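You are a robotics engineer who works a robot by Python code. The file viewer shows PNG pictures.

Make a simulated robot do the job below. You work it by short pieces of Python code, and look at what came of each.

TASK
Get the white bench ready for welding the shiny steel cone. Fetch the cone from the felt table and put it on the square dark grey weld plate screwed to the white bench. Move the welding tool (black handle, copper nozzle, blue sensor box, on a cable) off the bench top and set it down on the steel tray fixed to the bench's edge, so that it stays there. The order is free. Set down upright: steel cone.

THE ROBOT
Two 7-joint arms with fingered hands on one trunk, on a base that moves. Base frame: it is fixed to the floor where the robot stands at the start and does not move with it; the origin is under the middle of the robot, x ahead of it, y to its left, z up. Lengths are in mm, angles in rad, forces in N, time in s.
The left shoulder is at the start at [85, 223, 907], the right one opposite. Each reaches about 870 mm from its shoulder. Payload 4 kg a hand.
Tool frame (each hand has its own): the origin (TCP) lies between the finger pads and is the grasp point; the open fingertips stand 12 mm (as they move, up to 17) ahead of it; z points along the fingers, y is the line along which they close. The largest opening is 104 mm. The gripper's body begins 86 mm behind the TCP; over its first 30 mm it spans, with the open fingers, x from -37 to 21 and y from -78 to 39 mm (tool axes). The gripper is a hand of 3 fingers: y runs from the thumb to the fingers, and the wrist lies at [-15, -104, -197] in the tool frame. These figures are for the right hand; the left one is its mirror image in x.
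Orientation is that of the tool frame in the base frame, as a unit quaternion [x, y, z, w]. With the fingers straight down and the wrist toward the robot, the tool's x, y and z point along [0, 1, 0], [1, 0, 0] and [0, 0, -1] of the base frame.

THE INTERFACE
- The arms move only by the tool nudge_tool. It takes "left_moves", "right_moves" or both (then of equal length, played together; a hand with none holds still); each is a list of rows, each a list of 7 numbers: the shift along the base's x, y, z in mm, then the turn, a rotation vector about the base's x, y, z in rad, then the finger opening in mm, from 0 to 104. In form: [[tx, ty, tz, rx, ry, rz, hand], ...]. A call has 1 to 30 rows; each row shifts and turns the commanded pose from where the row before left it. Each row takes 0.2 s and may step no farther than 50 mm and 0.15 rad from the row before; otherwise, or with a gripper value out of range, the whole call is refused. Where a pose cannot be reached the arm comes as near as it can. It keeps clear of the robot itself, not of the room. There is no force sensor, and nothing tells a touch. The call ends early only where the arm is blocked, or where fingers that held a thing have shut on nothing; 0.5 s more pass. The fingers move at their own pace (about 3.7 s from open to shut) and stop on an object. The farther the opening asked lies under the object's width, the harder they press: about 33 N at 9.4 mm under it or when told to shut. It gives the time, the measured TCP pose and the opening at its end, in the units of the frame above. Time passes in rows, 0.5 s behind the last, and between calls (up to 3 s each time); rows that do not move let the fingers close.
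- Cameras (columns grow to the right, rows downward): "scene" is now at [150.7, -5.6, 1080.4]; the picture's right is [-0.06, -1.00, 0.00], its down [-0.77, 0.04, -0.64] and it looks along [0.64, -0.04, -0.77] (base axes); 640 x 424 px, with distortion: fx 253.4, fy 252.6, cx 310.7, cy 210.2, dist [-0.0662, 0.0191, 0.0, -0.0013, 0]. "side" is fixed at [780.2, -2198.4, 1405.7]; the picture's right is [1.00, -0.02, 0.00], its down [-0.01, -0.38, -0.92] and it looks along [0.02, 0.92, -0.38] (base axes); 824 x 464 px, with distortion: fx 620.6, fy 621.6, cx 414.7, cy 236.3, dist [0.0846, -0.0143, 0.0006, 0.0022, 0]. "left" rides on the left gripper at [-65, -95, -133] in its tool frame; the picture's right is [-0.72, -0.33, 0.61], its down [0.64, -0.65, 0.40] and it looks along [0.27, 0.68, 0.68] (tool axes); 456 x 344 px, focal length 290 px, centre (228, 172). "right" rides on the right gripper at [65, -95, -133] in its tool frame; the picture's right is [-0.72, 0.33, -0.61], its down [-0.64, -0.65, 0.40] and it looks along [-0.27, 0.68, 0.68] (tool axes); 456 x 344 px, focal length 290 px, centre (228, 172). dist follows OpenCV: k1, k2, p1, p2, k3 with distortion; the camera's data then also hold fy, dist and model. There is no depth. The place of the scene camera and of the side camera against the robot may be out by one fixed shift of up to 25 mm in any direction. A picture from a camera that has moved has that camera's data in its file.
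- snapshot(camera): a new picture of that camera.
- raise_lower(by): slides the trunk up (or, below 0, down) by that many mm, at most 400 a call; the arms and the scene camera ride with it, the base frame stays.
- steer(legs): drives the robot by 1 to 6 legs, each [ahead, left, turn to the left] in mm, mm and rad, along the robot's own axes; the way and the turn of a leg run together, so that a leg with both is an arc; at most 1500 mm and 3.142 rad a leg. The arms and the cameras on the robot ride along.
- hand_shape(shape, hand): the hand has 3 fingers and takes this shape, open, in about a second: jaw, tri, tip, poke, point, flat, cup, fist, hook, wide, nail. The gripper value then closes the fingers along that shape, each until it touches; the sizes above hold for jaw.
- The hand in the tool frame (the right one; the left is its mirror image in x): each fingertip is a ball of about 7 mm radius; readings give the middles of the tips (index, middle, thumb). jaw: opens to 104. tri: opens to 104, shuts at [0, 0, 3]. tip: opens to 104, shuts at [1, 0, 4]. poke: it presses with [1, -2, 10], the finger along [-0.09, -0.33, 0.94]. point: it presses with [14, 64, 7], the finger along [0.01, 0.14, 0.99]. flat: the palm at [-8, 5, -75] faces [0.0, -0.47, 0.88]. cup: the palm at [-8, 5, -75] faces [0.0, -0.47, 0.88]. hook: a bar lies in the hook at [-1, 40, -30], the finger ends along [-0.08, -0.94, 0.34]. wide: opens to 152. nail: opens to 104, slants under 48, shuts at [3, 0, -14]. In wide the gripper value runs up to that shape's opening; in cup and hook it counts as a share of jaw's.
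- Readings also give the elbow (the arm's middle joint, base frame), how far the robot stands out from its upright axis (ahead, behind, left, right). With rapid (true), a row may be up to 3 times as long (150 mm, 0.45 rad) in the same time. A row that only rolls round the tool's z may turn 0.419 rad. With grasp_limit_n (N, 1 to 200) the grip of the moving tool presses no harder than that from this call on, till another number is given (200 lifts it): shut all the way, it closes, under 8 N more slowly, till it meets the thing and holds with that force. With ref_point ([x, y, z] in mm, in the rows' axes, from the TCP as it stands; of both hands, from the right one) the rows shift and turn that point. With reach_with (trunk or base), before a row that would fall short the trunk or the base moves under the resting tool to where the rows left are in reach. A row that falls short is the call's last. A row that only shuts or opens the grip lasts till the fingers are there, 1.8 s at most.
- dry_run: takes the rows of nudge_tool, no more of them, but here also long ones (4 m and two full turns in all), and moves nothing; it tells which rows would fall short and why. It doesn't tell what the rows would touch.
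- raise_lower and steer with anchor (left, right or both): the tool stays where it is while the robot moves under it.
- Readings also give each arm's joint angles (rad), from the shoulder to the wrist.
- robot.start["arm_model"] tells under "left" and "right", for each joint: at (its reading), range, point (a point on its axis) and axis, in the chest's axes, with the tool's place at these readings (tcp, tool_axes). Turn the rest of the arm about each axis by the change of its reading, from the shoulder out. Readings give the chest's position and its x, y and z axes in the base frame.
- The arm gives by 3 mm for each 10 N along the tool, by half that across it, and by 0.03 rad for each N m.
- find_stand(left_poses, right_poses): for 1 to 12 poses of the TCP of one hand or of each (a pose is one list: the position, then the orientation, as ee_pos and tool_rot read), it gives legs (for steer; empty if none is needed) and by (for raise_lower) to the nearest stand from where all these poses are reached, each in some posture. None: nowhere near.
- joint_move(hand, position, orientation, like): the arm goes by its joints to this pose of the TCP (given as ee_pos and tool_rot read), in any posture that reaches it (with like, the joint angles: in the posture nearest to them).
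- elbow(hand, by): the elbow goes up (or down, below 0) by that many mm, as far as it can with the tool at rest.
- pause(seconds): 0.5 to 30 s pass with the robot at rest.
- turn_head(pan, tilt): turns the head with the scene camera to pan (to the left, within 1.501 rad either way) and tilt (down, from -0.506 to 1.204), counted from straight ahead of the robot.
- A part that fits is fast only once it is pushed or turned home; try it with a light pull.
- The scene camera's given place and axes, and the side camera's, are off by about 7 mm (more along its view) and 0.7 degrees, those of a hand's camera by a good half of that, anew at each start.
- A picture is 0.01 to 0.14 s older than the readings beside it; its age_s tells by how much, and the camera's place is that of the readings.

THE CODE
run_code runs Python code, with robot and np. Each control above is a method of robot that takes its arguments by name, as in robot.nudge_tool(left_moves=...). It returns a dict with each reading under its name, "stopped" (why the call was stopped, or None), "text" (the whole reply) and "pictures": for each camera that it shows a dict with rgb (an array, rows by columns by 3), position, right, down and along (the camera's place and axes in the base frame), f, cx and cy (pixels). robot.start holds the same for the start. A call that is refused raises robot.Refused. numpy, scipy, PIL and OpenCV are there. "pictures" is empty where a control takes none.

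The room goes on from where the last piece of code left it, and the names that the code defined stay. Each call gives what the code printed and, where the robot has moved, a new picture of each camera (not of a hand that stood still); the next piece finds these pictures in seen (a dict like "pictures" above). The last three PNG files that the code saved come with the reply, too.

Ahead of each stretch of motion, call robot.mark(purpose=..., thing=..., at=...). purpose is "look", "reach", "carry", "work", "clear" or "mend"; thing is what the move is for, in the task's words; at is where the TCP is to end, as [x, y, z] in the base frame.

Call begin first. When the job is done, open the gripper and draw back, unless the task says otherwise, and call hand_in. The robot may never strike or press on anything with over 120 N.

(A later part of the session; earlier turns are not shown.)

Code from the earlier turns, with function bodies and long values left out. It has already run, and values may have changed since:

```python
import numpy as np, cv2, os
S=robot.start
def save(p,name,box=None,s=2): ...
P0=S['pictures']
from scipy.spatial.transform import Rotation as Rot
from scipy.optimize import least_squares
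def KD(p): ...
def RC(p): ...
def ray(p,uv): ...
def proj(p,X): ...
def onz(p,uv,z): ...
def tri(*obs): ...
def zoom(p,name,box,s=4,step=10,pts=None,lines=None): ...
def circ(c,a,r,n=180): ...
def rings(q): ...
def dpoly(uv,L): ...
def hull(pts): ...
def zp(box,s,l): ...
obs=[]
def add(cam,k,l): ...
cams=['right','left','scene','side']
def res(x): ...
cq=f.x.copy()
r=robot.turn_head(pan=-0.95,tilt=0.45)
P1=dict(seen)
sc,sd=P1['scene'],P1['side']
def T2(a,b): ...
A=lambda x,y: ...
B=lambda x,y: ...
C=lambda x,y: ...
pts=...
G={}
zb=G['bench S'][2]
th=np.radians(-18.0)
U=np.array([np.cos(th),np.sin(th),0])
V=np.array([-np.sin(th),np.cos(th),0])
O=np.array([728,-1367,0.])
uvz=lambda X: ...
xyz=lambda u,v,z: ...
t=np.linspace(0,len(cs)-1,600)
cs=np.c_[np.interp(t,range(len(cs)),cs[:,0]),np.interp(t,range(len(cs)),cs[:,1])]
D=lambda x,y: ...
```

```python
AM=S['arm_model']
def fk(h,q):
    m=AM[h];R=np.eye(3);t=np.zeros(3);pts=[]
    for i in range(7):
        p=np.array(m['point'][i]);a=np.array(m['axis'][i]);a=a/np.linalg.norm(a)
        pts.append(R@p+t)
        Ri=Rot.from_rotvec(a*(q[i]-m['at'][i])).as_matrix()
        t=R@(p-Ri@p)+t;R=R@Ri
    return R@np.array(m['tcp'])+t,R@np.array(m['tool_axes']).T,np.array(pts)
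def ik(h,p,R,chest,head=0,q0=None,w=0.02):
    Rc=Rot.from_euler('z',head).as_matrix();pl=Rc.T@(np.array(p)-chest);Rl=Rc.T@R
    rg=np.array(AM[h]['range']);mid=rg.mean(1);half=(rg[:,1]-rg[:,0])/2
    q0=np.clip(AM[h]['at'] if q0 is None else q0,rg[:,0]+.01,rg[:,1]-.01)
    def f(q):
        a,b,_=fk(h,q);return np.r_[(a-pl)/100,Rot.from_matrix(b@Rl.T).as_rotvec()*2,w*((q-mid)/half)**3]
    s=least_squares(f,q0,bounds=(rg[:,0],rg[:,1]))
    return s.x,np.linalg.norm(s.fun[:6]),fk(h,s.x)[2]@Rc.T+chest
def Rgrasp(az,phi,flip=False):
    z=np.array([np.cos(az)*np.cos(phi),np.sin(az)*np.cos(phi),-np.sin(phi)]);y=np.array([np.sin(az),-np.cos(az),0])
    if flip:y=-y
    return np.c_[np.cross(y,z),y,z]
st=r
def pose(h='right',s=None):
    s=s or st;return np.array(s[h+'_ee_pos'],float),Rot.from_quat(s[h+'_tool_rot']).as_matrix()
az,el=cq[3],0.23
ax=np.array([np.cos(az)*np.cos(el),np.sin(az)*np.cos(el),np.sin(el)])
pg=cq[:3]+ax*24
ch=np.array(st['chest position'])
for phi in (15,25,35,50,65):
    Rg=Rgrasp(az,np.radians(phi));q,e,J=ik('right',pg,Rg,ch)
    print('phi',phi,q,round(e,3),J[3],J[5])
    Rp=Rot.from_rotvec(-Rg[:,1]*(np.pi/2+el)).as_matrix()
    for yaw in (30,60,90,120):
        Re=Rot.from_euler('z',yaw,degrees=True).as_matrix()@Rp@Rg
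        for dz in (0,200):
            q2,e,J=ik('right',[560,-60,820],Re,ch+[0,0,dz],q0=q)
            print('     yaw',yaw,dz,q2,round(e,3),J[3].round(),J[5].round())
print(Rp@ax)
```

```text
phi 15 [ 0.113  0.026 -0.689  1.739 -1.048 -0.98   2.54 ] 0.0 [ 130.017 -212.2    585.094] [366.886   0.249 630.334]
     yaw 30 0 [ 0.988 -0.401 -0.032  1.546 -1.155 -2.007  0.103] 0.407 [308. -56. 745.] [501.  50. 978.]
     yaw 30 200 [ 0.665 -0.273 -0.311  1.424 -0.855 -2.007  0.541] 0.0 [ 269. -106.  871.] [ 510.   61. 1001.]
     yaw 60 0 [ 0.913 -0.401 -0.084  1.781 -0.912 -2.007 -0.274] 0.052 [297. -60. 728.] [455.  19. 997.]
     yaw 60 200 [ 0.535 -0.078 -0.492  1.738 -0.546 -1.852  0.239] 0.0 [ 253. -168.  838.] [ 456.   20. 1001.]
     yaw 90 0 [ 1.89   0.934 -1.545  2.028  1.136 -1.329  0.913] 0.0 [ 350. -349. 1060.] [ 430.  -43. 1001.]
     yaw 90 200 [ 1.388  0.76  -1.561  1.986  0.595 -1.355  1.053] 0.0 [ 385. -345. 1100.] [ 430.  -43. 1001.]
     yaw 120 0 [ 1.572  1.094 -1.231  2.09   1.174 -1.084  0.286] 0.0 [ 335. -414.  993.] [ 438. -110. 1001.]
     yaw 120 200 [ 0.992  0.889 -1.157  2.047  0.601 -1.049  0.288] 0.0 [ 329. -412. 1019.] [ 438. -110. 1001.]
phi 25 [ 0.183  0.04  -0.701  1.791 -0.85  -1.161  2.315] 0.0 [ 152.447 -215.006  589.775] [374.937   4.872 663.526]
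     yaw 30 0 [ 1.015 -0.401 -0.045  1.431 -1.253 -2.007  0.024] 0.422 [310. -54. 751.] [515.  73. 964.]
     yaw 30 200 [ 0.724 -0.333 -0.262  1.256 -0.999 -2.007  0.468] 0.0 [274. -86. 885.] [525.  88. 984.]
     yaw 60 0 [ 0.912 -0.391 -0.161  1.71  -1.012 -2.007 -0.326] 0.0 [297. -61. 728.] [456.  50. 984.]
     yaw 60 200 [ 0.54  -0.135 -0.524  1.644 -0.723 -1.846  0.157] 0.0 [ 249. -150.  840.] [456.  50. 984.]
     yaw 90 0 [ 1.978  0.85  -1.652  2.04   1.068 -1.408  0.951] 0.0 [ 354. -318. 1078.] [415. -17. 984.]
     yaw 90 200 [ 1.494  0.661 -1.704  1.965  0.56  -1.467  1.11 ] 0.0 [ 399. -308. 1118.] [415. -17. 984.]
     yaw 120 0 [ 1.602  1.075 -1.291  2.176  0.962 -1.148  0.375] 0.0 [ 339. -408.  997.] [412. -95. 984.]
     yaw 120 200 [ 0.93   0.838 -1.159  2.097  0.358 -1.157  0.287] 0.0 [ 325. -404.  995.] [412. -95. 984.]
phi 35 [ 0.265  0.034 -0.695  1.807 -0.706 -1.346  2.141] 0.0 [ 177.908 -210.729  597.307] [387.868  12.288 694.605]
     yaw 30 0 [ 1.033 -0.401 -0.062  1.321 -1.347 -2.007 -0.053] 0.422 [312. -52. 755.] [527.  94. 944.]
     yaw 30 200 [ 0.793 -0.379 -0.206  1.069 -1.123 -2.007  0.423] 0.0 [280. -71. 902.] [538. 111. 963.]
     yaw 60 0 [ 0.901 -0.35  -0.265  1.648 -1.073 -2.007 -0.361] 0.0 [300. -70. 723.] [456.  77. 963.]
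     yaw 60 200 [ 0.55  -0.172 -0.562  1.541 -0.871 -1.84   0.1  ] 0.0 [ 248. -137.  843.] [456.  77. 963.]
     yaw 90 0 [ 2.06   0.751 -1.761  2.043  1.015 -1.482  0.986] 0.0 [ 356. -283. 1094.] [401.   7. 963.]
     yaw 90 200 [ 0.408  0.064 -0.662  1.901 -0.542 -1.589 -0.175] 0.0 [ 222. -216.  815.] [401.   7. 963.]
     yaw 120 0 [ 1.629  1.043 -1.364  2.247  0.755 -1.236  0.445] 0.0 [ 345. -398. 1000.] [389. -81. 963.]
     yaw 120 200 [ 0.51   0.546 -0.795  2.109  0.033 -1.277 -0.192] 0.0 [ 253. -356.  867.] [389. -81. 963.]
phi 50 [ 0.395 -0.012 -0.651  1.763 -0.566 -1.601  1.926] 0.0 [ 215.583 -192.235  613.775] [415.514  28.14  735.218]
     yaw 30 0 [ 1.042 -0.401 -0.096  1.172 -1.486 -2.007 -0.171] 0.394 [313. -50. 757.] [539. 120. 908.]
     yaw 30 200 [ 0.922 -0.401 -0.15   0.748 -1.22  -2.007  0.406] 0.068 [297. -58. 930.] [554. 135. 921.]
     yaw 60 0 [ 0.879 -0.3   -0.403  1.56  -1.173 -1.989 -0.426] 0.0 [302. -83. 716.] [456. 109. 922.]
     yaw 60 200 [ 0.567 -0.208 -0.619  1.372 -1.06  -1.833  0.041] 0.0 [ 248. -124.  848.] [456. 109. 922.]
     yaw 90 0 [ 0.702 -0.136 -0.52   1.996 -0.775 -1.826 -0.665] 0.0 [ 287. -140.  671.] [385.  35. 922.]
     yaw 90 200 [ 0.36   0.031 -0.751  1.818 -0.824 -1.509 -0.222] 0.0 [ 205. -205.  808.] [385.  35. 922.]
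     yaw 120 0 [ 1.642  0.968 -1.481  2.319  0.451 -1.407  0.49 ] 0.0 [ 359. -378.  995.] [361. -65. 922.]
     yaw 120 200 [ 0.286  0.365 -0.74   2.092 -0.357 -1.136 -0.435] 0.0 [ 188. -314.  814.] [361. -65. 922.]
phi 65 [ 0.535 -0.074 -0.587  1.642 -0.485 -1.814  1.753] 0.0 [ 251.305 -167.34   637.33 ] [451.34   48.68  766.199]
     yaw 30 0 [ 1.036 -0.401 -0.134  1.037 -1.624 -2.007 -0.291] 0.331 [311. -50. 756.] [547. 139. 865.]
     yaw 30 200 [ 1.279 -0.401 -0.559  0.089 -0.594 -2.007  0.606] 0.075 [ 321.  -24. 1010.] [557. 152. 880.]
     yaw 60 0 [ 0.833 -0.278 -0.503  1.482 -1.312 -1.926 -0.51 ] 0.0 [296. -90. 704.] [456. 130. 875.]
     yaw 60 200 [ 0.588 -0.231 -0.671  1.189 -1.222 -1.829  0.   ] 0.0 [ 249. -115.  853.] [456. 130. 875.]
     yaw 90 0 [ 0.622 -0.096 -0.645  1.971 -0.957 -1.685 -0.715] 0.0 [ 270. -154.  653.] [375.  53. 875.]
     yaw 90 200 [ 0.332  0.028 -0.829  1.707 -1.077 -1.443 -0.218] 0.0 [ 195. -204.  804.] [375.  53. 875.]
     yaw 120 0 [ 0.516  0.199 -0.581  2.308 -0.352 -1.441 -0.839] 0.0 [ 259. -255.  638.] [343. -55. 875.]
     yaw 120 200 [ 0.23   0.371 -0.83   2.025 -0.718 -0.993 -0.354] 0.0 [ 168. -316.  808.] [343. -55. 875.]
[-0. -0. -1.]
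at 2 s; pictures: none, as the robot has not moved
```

```python
from scipy.spatial.transform import Slerp, RotationSpline
from scipy.interpolate import CubicSpline, PchipInterpolator
def resample(Ps,Rs,Gs,vmax=35,wmax=0.11,ramp=3):
    Ps=np.array(Ps);Rr=Rot.from_matrix(np.array(Rs))
    d=np.maximum(np.linalg.norm(np.diff(Ps,axis=0),axis=1)/vmax,(Rr[1:]*Rr[:-1].inv()).magnitude()/wmax)+1e-9
    s=np.r_[0,np.cumsum(d)]
    n=1
    while True:
        w=np.minimum(1,np.minimum(np.arange(1,n+1),np.arange(n,0,-1))/ramp)
        if w.sum()>=s[-1]:break
        n+=1
    t=np.clip(np.r_[0,np.cumsum(w)]/w.sum()*s[-1],0,s[-1])
    P=np.c_[[np.interp(t,s,Ps[:,i]) for i in range(3)]].T;R=Slerp(s,Rr)(t);g=np.interp(t,s,Gs)
    return [[*map(float,P[i+1]-P[i]),*map(float,(R[i+1]*R[i].inv()).as_rotvec()),float(g[i+1])] for i in range(n)]
def path(wps,**k):
    Ps=np.array([w[0] for w in wps],float);Rr=Rot.from_matrix(np.array([w[1] for w in wps]));g=[w[2] for w in wps]
    d=np.maximum(np.linalg.norm(np.diff(Ps,axis=0),axis=1)/35,(Rr[1:]*Rr[:-1].inv()).magnitude()/.11)+1e-6
    s=np.r_[0,np.cumsum(d)];t=np.linspace(0,s[-1],300)
    return resample(PchipInterpolator(s,Ps)(t),Slerp(s,Rr)(t).as_matrix(),np.interp(t,s,g),**k)
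def brief(r,h='right'):
    print('t',r['t'],'stopped',r['stopped'])
    for k in (h+'_ee_pos',h+'_tool_rot',h+'_grip_width',h+'_fingertips',h+'_joint angles',h+'_elbow','robot x, y, heading','chest position'):print(' ',k,r[k])
Rz=lambda d:Rot.from_euler('z',d,degrees=True).as_matrix()
Rg=Rgrasp(az,np.radians(30))
pg=cq[:3]+ax*24-Rg@np.array([-1.5,0,3.])
p0,R0=pose()
ppre=pg-Rg[:,2]*60+[0,0,10]
rows=path([(p0,R0,104),(ppre,Rg,84)])
print(len(rows),pg,ppre)
print(robot.dry_run(right_moves=rows)['text'])
def step(a,b,g=84): return [*map(float,b[0]-a[0]),*map(float,Rot.from_matrix(b[1]@a[1].T).as_rotvec()),g]
def Rer(f,yaw): return Rz(yaw)@Rot.from_rotvec(-Rg[:,1]*(np.pi/2+el)*f).as_matrix()@Rg
W=[(p0,R0),(ppre,Rg),(pg,Rg),(np.array([575,-25,660]),Rer(.25,15)),(np.array([560,-60,715]),Rer(.5,42)),(np.array([545,-110,770]),Rer(.75,75)),(np.array([530,-170,820]),Rer(1,110))]
d=robot.dry_run(right_moves=[step(a,b) for a,b in zip(W[:-1],W[1:])]);print(d)
```

```text
16 [585.877   5.417 596.68 ] [540.799 -20.428 636.68 ]
every row is in reach
right fingertips at the last pose, as now bent (base frame): [[574.0, -69.0, 642.0], [568.0, -73.0, 627.0], [513.0, 31.0, 637.0]]
{'stopped': None, 'text': 'every row is in reach\nright fingertips at the last pose, as now bent (base frame): [[565.0, -124.0, 815.0], [576.0, -132.0, 826.0], [493.0, -216.0, 819.0]]', 'every row is in reach': '', 'right fingertips at the last pose, as now bent (base frame)': [[565.0, -124.0, 815.0], [576.0, -132.0, 826.0], [493.0, -216.0, 819.0]], 'pictures': {}}
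at 2 s; pictures: scene, side
```

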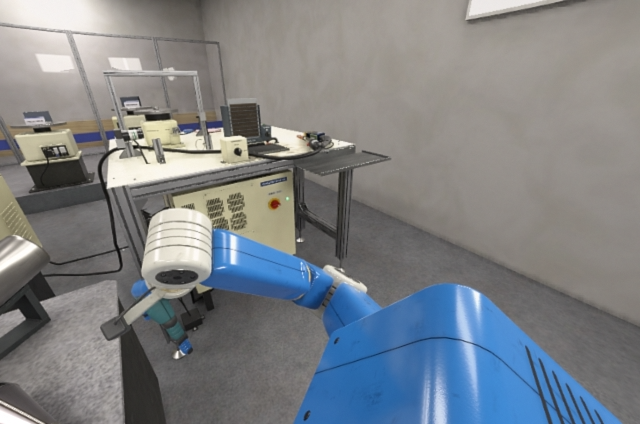

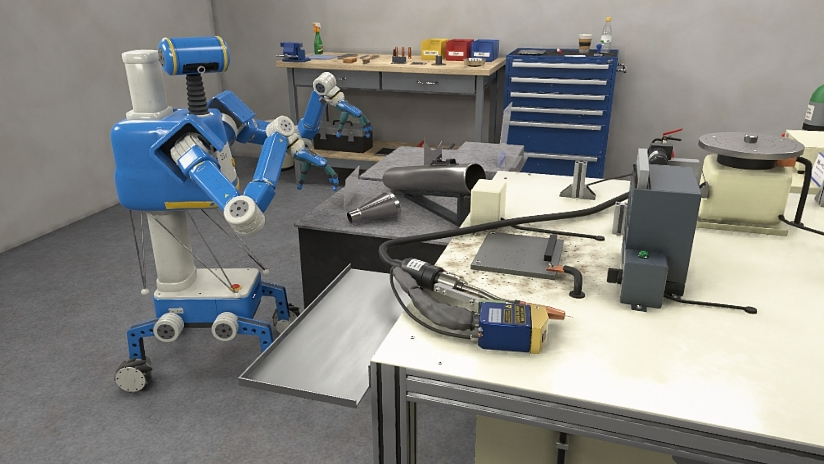

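```python
robot.mark(purpose='reach',thing='steel cone',at=[float(v) for v in pg])
robot.turn_head(pan=-0.1,tilt=0.7)
st=robot.nudge_tool(right_moves=rows);brief(st)
```

```text
t 7.5 stopped None
  right_ee_pos [541.8, -19.5, 637.9]
  right_tool_rot [0.837, 0.223, 0.482, -0.128]
  right_grip_width 85.5
  right_fingertips [[6.3, 49.8, 4.1], [-11.2, 49.2, 4.3], [0.1, -49.7, 3.3]]
  right_joint angles [0.377, 0.332, -0.911, 2.094, -0.583, -1.599, 2.363]
  right_elbow [213.3, -301.8, 616.7]
  robot x, y, heading [-1.5, -2.6, -0.002]
  chest position [1.3, -0.0, 898.8]
at 8 s; pictures: scene, right, side
```

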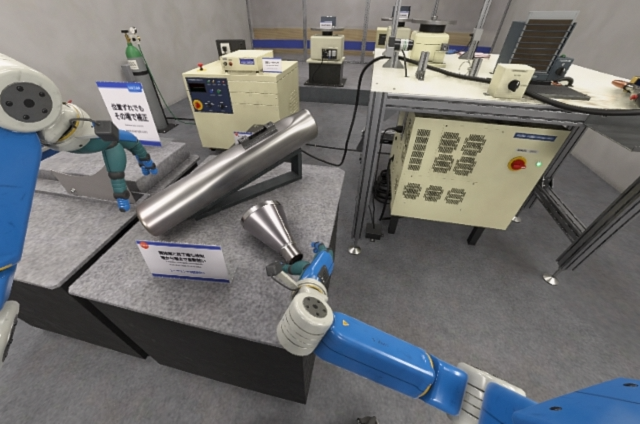

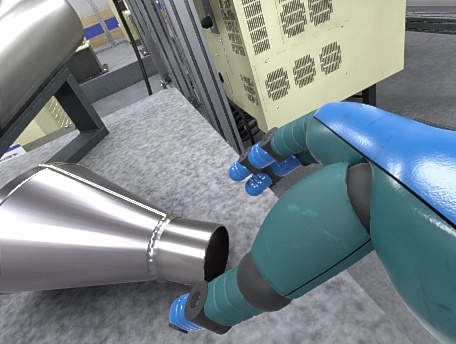

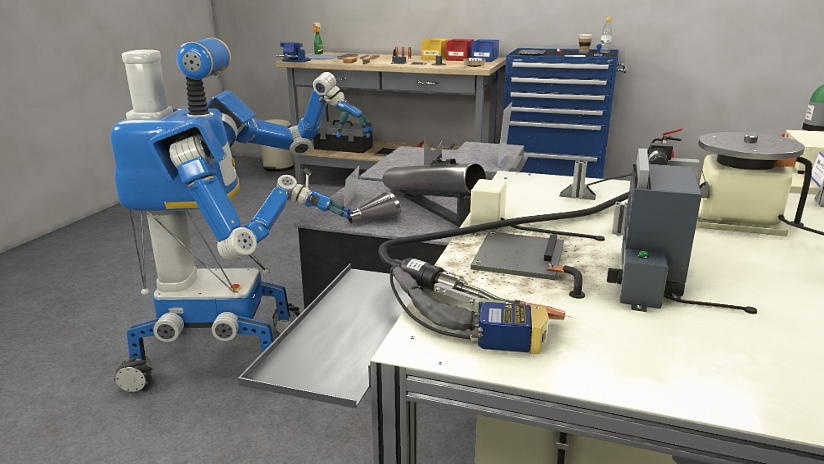

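```python
P2=dict(seen);st2=st
def tips(s,h='right'):
    p,R=pose(h,s);return np.array(s[h+'_fingertips'])@R.T+p
zoom(P2['right'],'a.png',(0,130,300,344),5,20,pts=tips(st))
zoom(P2['right'],'b.png',(0,130,300,344),3,20,pts=tips(st),lines=rings(cq))
zoom(P2['side'],'c.png',(300,170,420,240),9,pts=tips(st),lines=rings(cq))
print(proj(P2['right'],tips(st)))
```

```text
[[233.112 168.632]
 [249.887 184.769]
 [178.066 309.742]]
at 8 s; pictures: a.png, b.png, c.png
```

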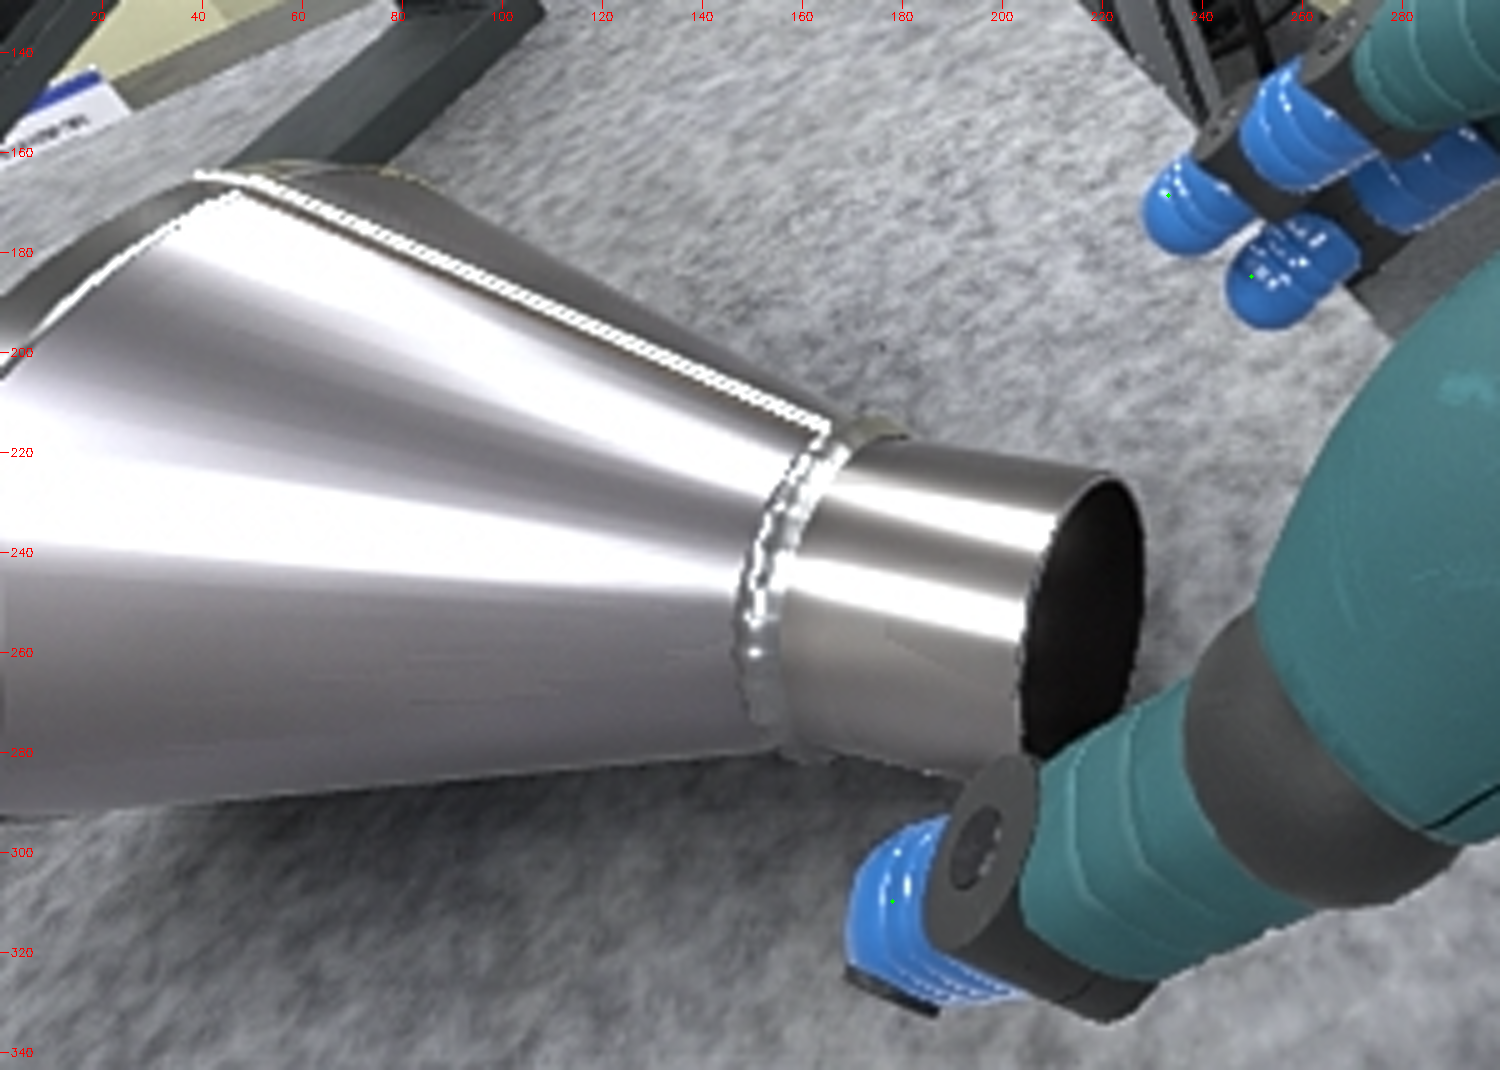

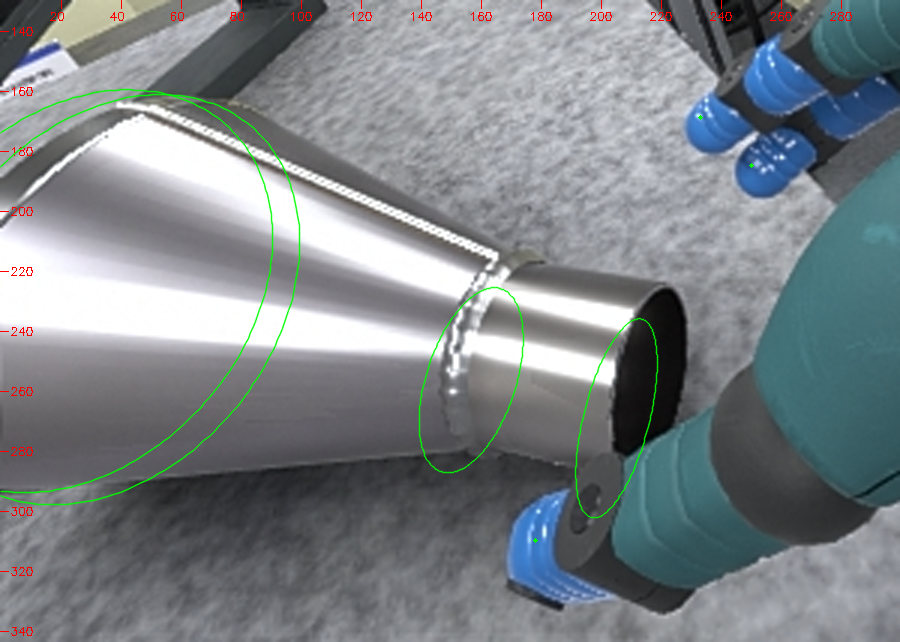

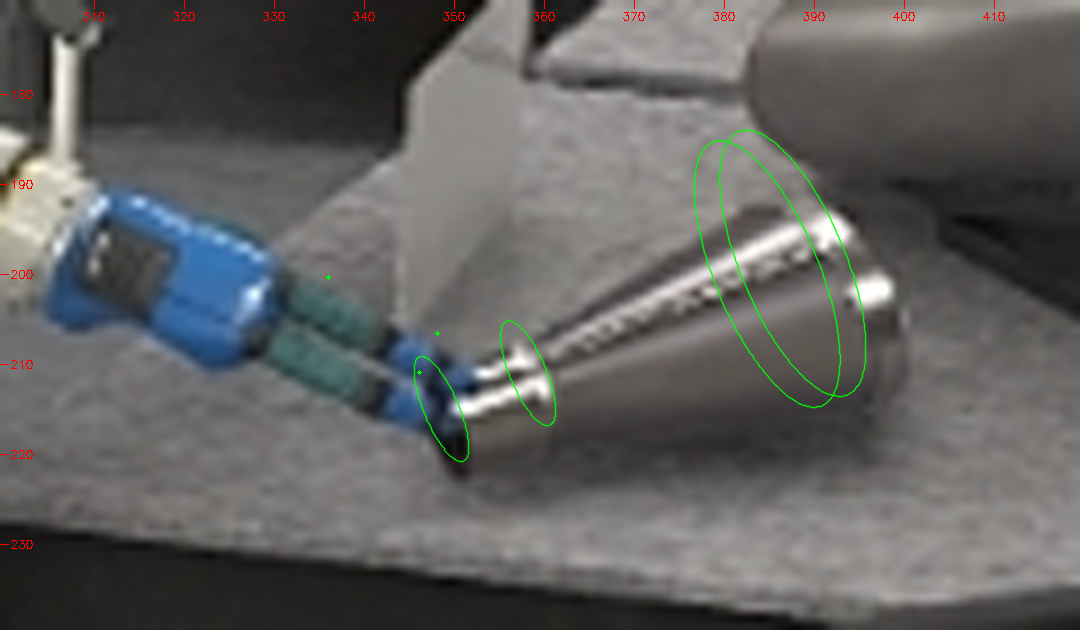

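```python
def cal(p,c):
    q=dict(p);M=RC(p);q['position']=np.array(p['position'])+M.T@c[:3]
    M2=Rot.from_rotvec(c[3:6]).as_matrix()@M;q['right'],q['down'],q['along']=M2;return q
ob=[(P0,c,k,uv) for c,k,uv in obs if not(c=='right' and k==(1,))]
def add2(P,cam,k,l):
    for uv in l: ob.append((P,cam,k,np.array(uv)))
Z=lambda l:zp((0,130),5,l)
add2(P2,'right',(0,),Z([(1108,472),(1140,510),(1146,580),(1133,680),(1019,720),(1022,620),(1052,520)]))
add2(P2,'right',(0,1),Z([(930,442),(1050,460),(860,758),(940,775)]))
add2(P2,'right',(1,),Z([(758,630),(782,520),(825,455)]))
add2(P2,'right',(1,2),Z([(470,200),(650,310),(800,398),(740,752),(400,789),(60,817)]))
add2(P2,'right',(2,),Z([(20,357),(130,258),(235,197),(370,169)]))
add2(P2,'right',(3,),Z([(10,292),(100,222),(195,173),(300,160)]))
known=[(P2,'right',tips(st2)[0],(237,172)),(P2,'right',tips(st2)[1],(254,186.3)),
(P0,'side',tips(S)[2],(298.8,186.6)),(P0,'side',tips(S)[1],(334,188.6)),(P2,'side',tips(st2)[0],(350.5,211.5))]
ties=[[(P0,'scene',(309,291)),(P0,'side',(294.3,224))],[(P0,'scene',(355,119.5)),(P0,'right',(259,84))],[(P0,'scene',(361,204)),(P0,'right',(185.5,188.5))],
[(P0,'scene',(311,126)),(P0,'right',(200,35)),(P2,'right',(108.5,132.5))]]+[[(P1,'scene',a),(P1,'side',b)] for k,(a,b) in pts.items() if k!='trigger']
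sig={'right':[3,3,4,.007,.007,.007],'left':[3,3,4,.007,.007,.007],'scene':[10,10,12,.012,.012,.012],'side':[12,12,14,.012,.012,.012]}
def camres(Cc):
    out=[]
    for P,c,X,uv in known: out+=list(proj(cal(P[c],Cc[c]),X)[0]-uv)
    for T in ties:
        oo=[(cal(P[c],Cc[c]),uv) for P,c,uv in T];X,_=tri(*oo)
        for p,uv in oo: out+=list(proj(p,X)[0]-uv)
    for c in cams: out+=list(Cc[c]/sig[c])
    return out
def res(x):
    Cc={c:x[10+6*i:16+6*i] for i,c in enumerate(cams)};rg=rings(x);out=[];pr={}
    for P,c,k,uv in ob:
        key=(id(P),c,k)
        if key not in pr:
            p=cal(P[c],Cc[c]);pr[key]=proj(p,rg[k[0]]) if len(k)==1 else hull(np.vstack([proj(p,rg[j]) for j in k]))
        out.append(dpoly(uv,pr[key]))
    out.append((rg[0][:,2].min()-rg[2][:,2].min())/1.0)
    return np.r_[out,camres(Cc)]
f=least_squares(res,np.r_[cq[:10]+[0,-7,0,0,0,0,0,0,0,0],np.zeros(24)],x_scale=np.r_[1,1,1,.01,.01,np.ones(5),[1,1,1,.003,.003,.003]*4],loss='soft_l1')
cq2=f.x[:10];CC={c:f.x[10+6*i:16+6*i] for i,c in enumerate(cams)}
print(cq2,CC,np.abs(f.fun).max(),np.sqrt((f.fun**2).mean()))
print([r[:,2].min() for r in rings(cq2)])
print(np.sqrt(np.diag(np.linalg.inv(f.jac.T@f.jac)))[:10])
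for T in ties: print(uvz(tri(*[(cal(P[c],CC[c]),uv) for P,c,uv in T])[0]))
zoom(cal(P2['right'],CC['right']),'b.png',(0,130,300,344),3,20,pts=tips(st),lines=rings(cq2))
zoom(cal(P2['side'],CC['side']),'c.png',(300,170,420,240),9,pts=tips(st),lines=rings(cq2))
zoom(cal(P2['scene'],CC['scene']),'a.png',(220,185,350,300),7,pts=tips(st),lines=rings(cq2))
```

```text
[563.843 -12.208 598.294   0.497   0.115  23.073  59.636  41.14  116.772  14.889] {'right': array([-6.411, -2.818, -2.295,  0.008, -0.015, -0.013]), 'left': array([ 1.403,  0.411, -2.133,  0.013, -0.011,  0.006]), 'scene': array([-4.521,  1.842, -3.478, -0.005, -0.013, -0.009]), 'side': array([-3.953, -3.527,  8.916, -0.006,  0.004, -0.007])} 18.13654928538699 1.7466267483399722
[np.float64(575.3753995322596), np.float64(580.1124803816041), np.float64(557.2388502468726), np.float64(558.9532592091759)]
[2.152 1.293 2.463 0.007 0.011 0.419 0.888 0.918 1.974 0.909]
[-774.401 1170.746  577.124]
[ -93.288 1162.643  582.452]
[   2.779 1062.391   19.972]
[-160.247 1317.555  571.351]
[-12.745  -2.06  864.034]
[  -8.965 1097.57   860.435]
[-218.237  -47.366  825.256]
[-18.822 -52.389 822.993]
[-215.375  400.703  828.058]
[ 65.452 369.324 874.12 ]
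[264.77  186.576 887.686]
[384.303 332.499 952.052]
[278.469 314.245 865.338]
[ 31.29   78.435 867.078]
at 8 s; pictures: b.png, c.png, a.png
```

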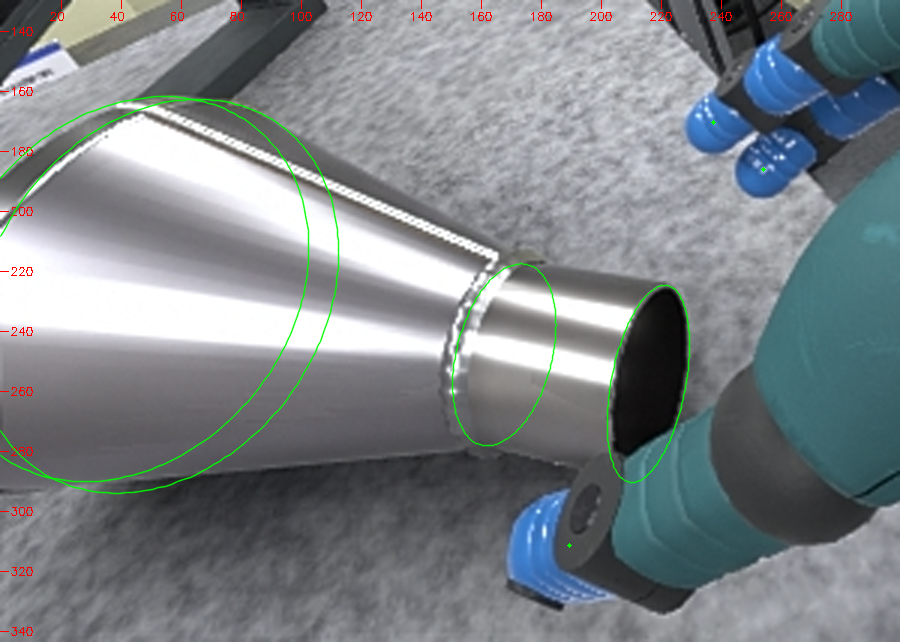

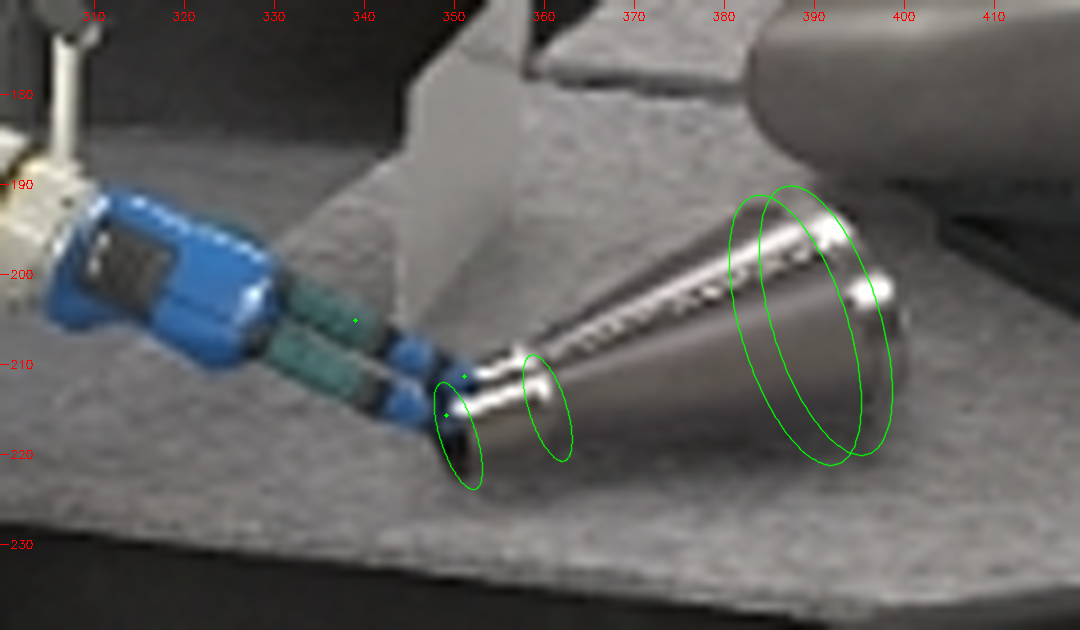

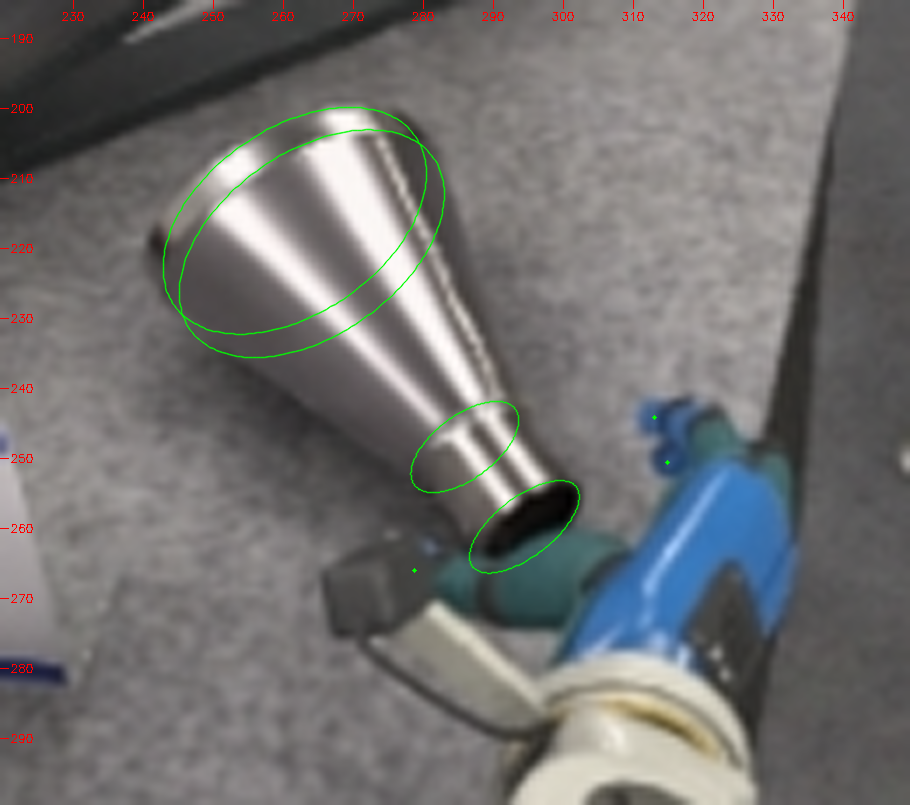

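```python
def rings2(q):
    P=q[:3];a=np.array([np.cos(q[3])*np.cos(q[4]),np.sin(q[3])*np.cos(q[4]),np.sin(q[4])])
    r,R,Ln,Lc,Lb=q[5:10];l=np.array([-np.sin(q[3]),np.cos(q[3]),0]);n=np.cross(a,l);e=l*q[10]+n*q[11]
    return [circ(P,a,r),circ(P+a*Ln,a,r),circ(P+a*(Ln+Lc)+e,a,R),circ(P+a*(Ln+Lc+Lb)+e,a,R)]
known+= [(P2,'scene',tips(st2)[0],(313,244)),(P2,'scene',tips(st2)[1],(315.2,250.3))]
def res(x,se=30,sr=100):
    Cc={c:x[12+6*i:18+6*i] for i,c in enumerate(cams)};rg=rings2(x);out=[];pr={}
    for P,c,k,uv in ob:
        key=(id(P),c,k)
        if key not in pr:
            p=cal(P[c],Cc[c]);pr[key]=proj(p,rg[k[0]]) if len(k)==1 else hull(np.vstack([proj(p,rg[j]) for j in k]))
        sg=1 if cv2.pointPolygonTest(pr[key].astype(np.float32),(float(uv[0]),float(uv[1])),False)<0 else -1
        out.append(sg*dpoly(uv,pr[key]))
    out+=[(rg[0][:,2].min()-rg[2][:,2].min())/sr,x[10]/se,x[11]/se]
    return np.r_[out,camres(Cc)]
FF={}
for se,sr in((30,100),(30,1),(0.1,1)):
    f=least_squares(res,np.r_[cq[:10]+[0,-7,0,0,0,0,0,0,0,0],0,0,np.zeros(24)],x_scale=np.r_[1,1,1,.01,.01,np.ones(7),[1,1,1,.003,.003,.003]*4],args=(se,sr))
    FF[se,sr]=f
    print(se,sr,f.cost,f.x[:12],[round(r[:,2].min()) for r in rings2(f.x)]);print(f.x[12:].reshape(4,6))
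    print(f.fun.round(1))
f=FF[30,1];cq2=f.x[:12];CC={c:f.x[12+6*i:18+6*i] for i,c in enumerate(cams)}
zoom(cal(P2['right'],CC['right']),'b.png',(0,130,300,344),3,20,pts=tips(st),lines=rings2(cq2))
zoom(cal(P0['side'],CC['side']),'c.png',(290,170,420,240),9,pts=tips(S),lines=rings2(cq2))
zoom(cal(P0['right'],CC['right']),'a.png',(0,0,150,140),5,lines=rings2(cq2))
```

```text
30 100 51.86260457184395 [561.995 -13.115 601.448   0.501   0.163  22.574  62.262  39.422 126.885  15.253  -2.765 -18.332] [579, 586, 549, 551]
[[-4.416 -3.39   0.992  0.008 -0.008 -0.009]
 [-0.652  2.048 -3.417  0.007 -0.003  0.002]
 [-2.997  0.409 -4.69  -0.002 -0.01  -0.009]
 [-0.318 -0.802  6.043 -0.007  0.005 -0.007]]
[-0.8  0.2  1.2  0.  -0.5  0.7  1.   0.4 -1.   0.6  1.9  1.1 -1.  -1.5  0.5  2.5 -0.4 -0.7 -0.3 -0.2  0.7  1.3 -1.5 -0.1 -0.   0.3  0.5 -0.2 -0.2 -1.3 -0.7
 -1.2 -0.1  0.4  0.1  0.5 -0.1 -0.4 -1.5 -0.1 -1.8  1.4  0.3 -0.3 -0.3  0.6  0.6 -0.  -0.4 -0.2 -0.   0.6  0.1  0.8  0.2  0.6 -0.1  0.2  1.  -1.1  0.7  1.9
 -0.2  0.6  1.   0.1 -0.6 -0.1 -0.1  2.2 -0.3 -1.8  0.8 -3.1  1.2  0.9 -1.9 -1.5  1.  -0.6 -1.1  0.3  1.   0.3 -0.1 -0.6 -0.  -1.  -0.2  0.7 -0.3 -0.2 -0.5
 -0.8  0.5 -0.1  0.1 -0.  -0.3  0.1 -0.3 -0.7 -0.3  0.2 -0.   0.1  0.1 -0.   0.4  0.2 -0.2 -0.7 -0.3 -0.2 -0.2 -0.7  1.6  0.1 -0.1 -0.1 -0.3  0.2 -0.3 -0.4
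 -0.1  0.4  0.4 -0.   1.2 -0.2 -0.3 -0.1 -0.9  0.5  0.1  0.1  0.3 -0.2 -0.  -0.1 -0.1  0.1  0.1  0.1  0.2 -0.3  0.  -0.   0.  -0.  -0.  -0.  -0.   0.1  0.
  0.   0.1 -0.1 -1.5 -1.1  0.2  1.1 -1.2 -1.3 -0.2  0.7 -0.9  1.1 -0.4  0.4 -0.3  0.  -0.4 -0.2 -0.8 -0.7 -0.  -0.1  0.4 -0.6  0.4 -0.6]
30 1 167.14785919222933 [567.312 -10.793 592.683   0.499   0.202  24.913  59.524  41.625 116.4    14.479   2.533  -5.271] [568, 577, 561, 564]
[[-6.913 -2.471 -4.408  0.007 -0.016 -0.017]
 [ 2.946  2.314 -2.021  0.005 -0.005 -0.001]
 [-4.86   2.371 -5.699 -0.005 -0.012 -0.008]
 [-4.823 -5.578 13.623 -0.005  0.003 -0.004]]
[ 0.8  1.9  2.2 -0.3 -3.9 -0.7  0.4  0.3  0.6 -3.8  1.4  1.6 -2.3  3.1  3.2  5.9 -0.2 -0.1  0.3  0.1  0.8  0.9 -1.5  0.3  0.4  0.4 -0.1 -0.9  0.3 -0.  -0.1
 -2.   0.   0.8  0.   0.3 -0.6  0.  -2.   0.6 -1.6  1.4  0.5 -0.   1.6  1.8  1.3 -0.  -1.6 -0.5 -0.1 -1.2  0.8  2.2  1.8  1.7  0.4  0.8  1.6 -1.1  1.7  3.2
  0.1  1.3 -2.  -3.2 -1.2  0.2  0.2  2.4 -0.2 -1.6 -0.7 -0.7  4.5  0.5 -2.7 -2.6  0.3 -1.7 -2.4 -1.1 -0.   7.3  0.1 -0.2  1.  -2.3  0.4 -1.1 -0.2 -0.5 -0.3
 -0.9  0.6 -0.1  0.3 -0.1 -0.1  0.  -0.3 -0.8 -0.4  0.2  0.2 -0.3 -0.5  0.1  0.5  0.3 -0.3 -0.8 -0.  -0.6 -0.7 -0.1  1.   0.2 -0.1 -0.1 -0.3  0.2 -0.3 -0.4
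 -0.1  0.5  0.3 -0.   0.9 -0.1 -0.3 -0.1 -1.   0.6  0.2  0.1  0.3 -0.2 -0.  -0.   0.   0.   0.1  0.1  0.3 -0.4  0.   0.   0.1 -0.1 -0.  -0.  -0.   0.1  0.1
  0.   0.2 -0.1 -2.3 -0.8 -1.1  1.1 -2.2 -2.4  1.   0.8 -0.5  0.8 -0.7 -0.2 -0.5  0.2 -0.5 -0.4 -1.  -0.6 -0.4 -0.5  1.  -0.4  0.3 -0.3]
0.1 1 177.32610192173405 [567.379 -10.916 592.755   0.514   0.174  24.729  59.27   42.126 114.241  14.49    0.032  -0.024] [568, 576, 561, 564]
[[-7.329 -2.331 -4.84   0.007 -0.017 -0.018]
 [ 3.118  1.884 -2.415  0.01  -0.008  0.005]
 [-5.15   3.041 -4.868 -0.006 -0.012 -0.008]
 [-5.564 -5.958 13.9   -0.005  0.003 -0.004]]
[ 1.3  1.9  1.8 -0.8 -4.3 -1.1 -0.3 -0.2  0.8 -3.4  1.   1.3 -1.9  2.9  2.9  5.8 -0.8 -0.7 -0.1  0.2  1.1  1.7 -2.2 -0.3  0.   0.5  0.7  0.3  0.9 -0.4 -0.8
 -2.  -0.1  0.6  0.2  0.3 -0.7  0.3 -2.3  0.6 -1.2  1.7  0.5 -0.2  1.7  1.9  1.2 -0.2 -1.8 -0.7 -0.  -1.3  0.7  2.2  2.   1.3  0.6  0.7  1.  -0.7  1.4  2.5
  1.1  1.5 -2.2 -2.9 -1.2  0.   0.4  2.1  0.3 -0.5 -1.6 -1.1  6.   0.6 -3.3 -3.3 -0.2 -1.5 -2.6 -1.3 -0.1  6.9  0.3 -0.2  1.1 -2.4  0.6 -1.3 -0.2 -0.5 -0.3
 -0.9  0.6 -0.1  0.3 -0.1 -0.   0.  -0.3 -0.7 -0.4  0.2  0.3 -0.4 -0.7  0.1  0.5  0.3 -0.3 -0.8 -0.  -0.6 -0.8  0.1  0.9  0.1 -0.1 -0.1 -0.3  0.2 -0.4 -0.5
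 -0.2  0.6  0.3 -0.   0.8 -0.1 -0.3 -0.1 -1.1  0.6  0.2  0.1  0.3 -0.2 -0.  -0.   0.   0.   0.1  0.1  0.3 -0.4  0.   0.   0.1 -0.1 -0.  -0.  -0.   0.   0.1
  0.   0.2 -0.1 -2.4 -0.8 -1.2  1.  -2.4 -2.5  1.   0.6 -0.6  1.5 -1.2  0.7 -0.5  0.3 -0.4 -0.5 -1.  -0.7 -0.5 -0.5  1.  -0.4  0.3 -0.3]
at 8 s; pictures: b.png, c.png, a.png
```

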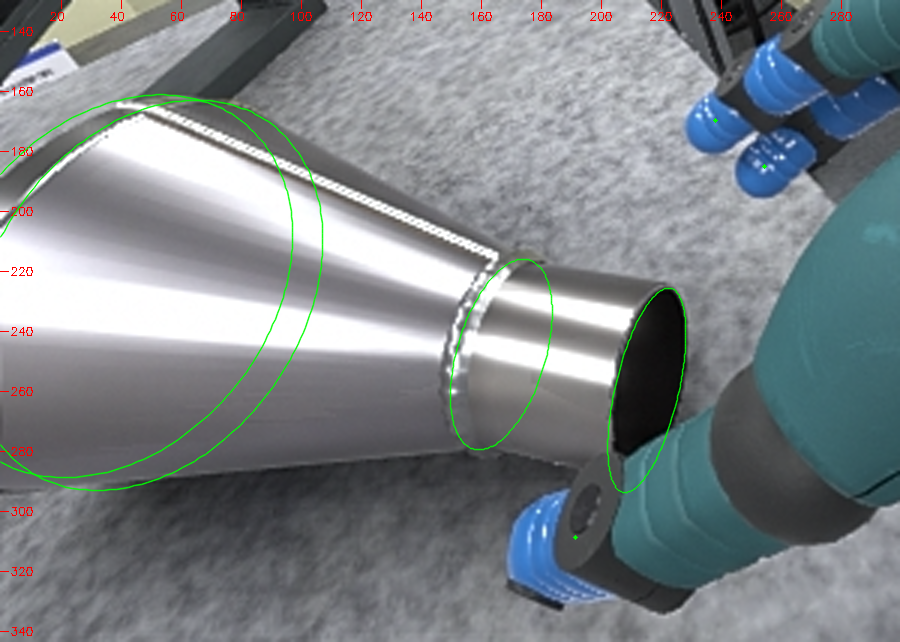

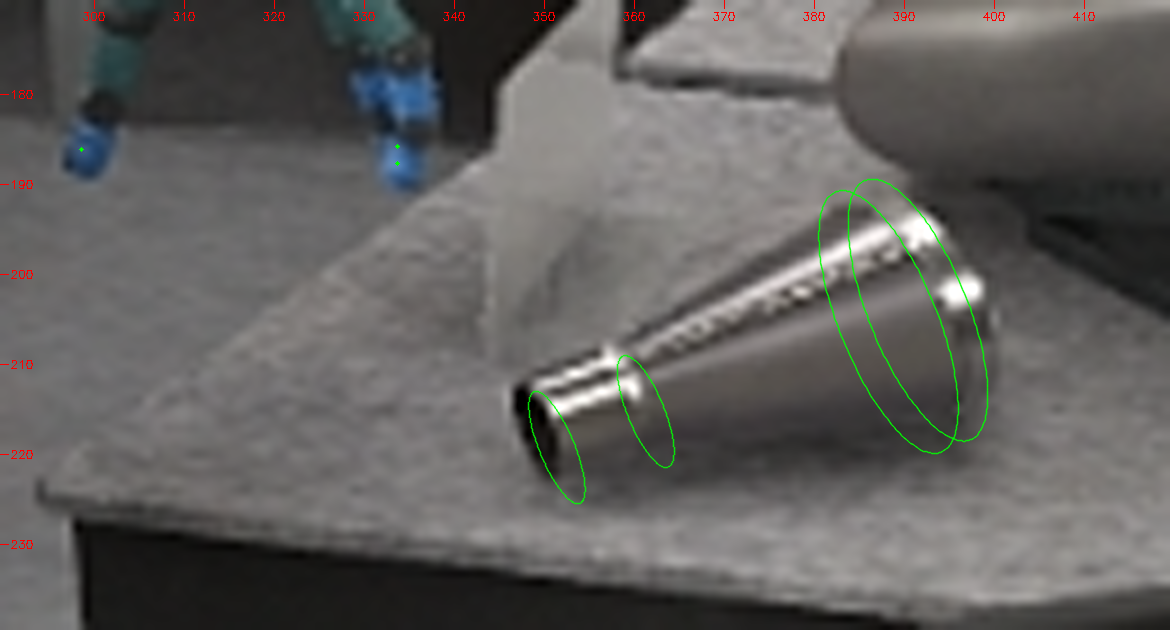

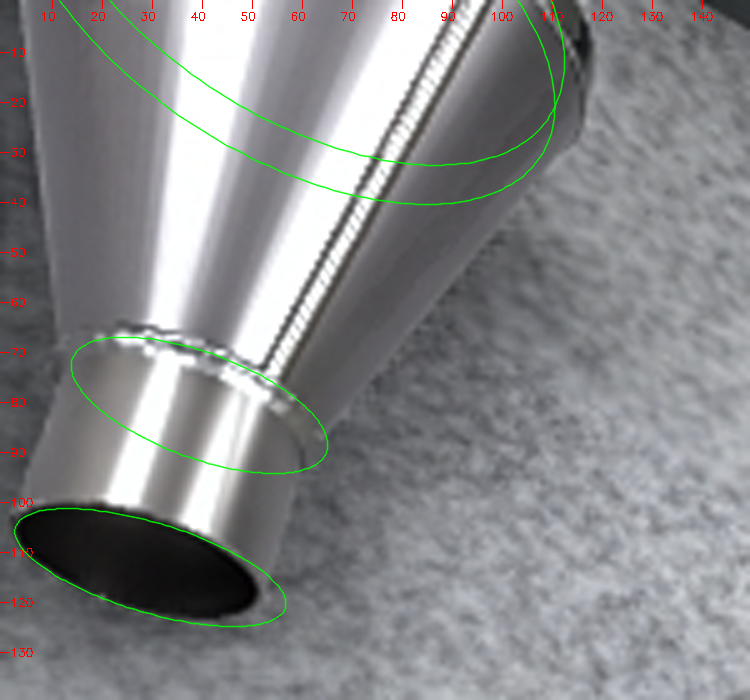

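```python
def rings3(q):
    P=q[:3];a=np.array([np.cos(q[3])*np.cos(q[4]),np.sin(q[3])*np.cos(q[4]),np.sin(q[4])])
    r,R,Ln,Lc,Lb,Rb,ro=q[5:12];l=np.array([-np.sin(q[3]),np.cos(q[3]),0]);n=np.cross(a,l)
    l,n=l*np.cos(ro)+n*np.sin(ro),n*np.cos(ro)-l*np.sin(ro)
    t=np.linspace(0,2*np.pi,180);E=lambda s,A_,B_:P+a*s+np.outer(A_*np.cos(t),l)+np.outer(B_*np.sin(t),n)
    return [E(0,r,r),E(Ln,r+.7,r+.7),E(Ln+Lc,R,Rb),E(Ln+Lc+Lb,R,Rb)]
rings2=rings3
for sr in(100,1):
    f=least_squares(res,np.r_[562,-13,601,.5,.14,22.6,62,40,125,15,45,0,np.zeros(24)],x_scale=np.r_[1,1,1,.01,.01,np.ones(6),.02,[1,1,1,.003,.003,.003]*4],args=(1000,sr))
    print(sr,f.cost,f.x[:12],[round(r[:,2].min()) for r in rings2(f.x)]);print(f.x[12:].reshape(4,6))
    print(np.sqrt(np.diag(np.linalg.inv(f.jac.T@f.jac)))[:12])
cq2=f.x[:12];CC={c:f.x[12+6*i:18+6*i] for i,c in enumerate(cams)}
for T in ties: print(uvz(tri(*[(cal(P[c],CC[c]),uv) for P,c,uv in T])[0]))
zoom(cal(P2['right'],CC['right']),'b.png',(0,130,300,344),3,20,pts=tips(st),lines=rings2(cq2))
zoom(cal(P0['side'],CC['side']),'c.png',(290,170,420,240),9,pts=tips(S),lines=rings2(cq2))
zoom(cal(P0['right'],CC['right']),'a.png',(0,0,150,140),5,lines=rings2(cq2))
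```

```text
100 20.5343445729789 [560.697 -13.785 603.382   0.509   0.129  21.794  63.467  38.633 127.533  15.908  45.68   -0.045] [582, 586, 579, 581]
[[-3.759 -1.128  2.523 -0.003 -0.006 -0.004]
 [-0.394  1.632 -3.001  0.002 -0.001 -0.001]
 [ 0.585  0.746 -6.095 -0.003 -0.004 -0.008]
 [ 4.639 -2.775  8.261 -0.007  0.007 -0.003]]
[1.56  0.933 1.74  0.005 0.008 0.286 0.721 0.71  1.554 0.627 1.561 0.035]
1 20.900587148835243 [560.694 -13.794 603.454   0.512   0.135  21.805  63.588  38.471 127.767  15.919  44.568  -0.048] [582, 586, 582, 584]
[[-3.652 -0.812  2.767 -0.005 -0.005 -0.004]
 [-0.348  1.683 -3.092  0.001 -0.001 -0.002]
 [ 1.063  0.81  -6.09  -0.003 -0.003 -0.008]
 [ 5.254 -2.944  8.63  -0.007  0.008 -0.002]]
[1.56  0.935 1.732 0.004 0.005 0.287 0.708 0.684 1.54  0.625 0.936 0.031]
[-774.752 1169.972  577.408]
[-138.739 1163.705  605.972]
[   8.149 1072.534   11.721]
[-180.762 1315.658  582.373]
[ -7.728   2.521 862.394]
[  -9.174 1103.722  861.838]
[-213.232  -44.355  823.31 ]
[-13.417 -47.84  821.073]
[-212.408  403.348  827.528]
[ 68.957 374.193 873.852]
[269.672 193.03  886.976]
[388.739 339.706 952.138]
[282.822 320.876 865.009]
[ 36.027  83.277 865.771]
at 8 s; pictures: b.png, c.png, a.png
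```

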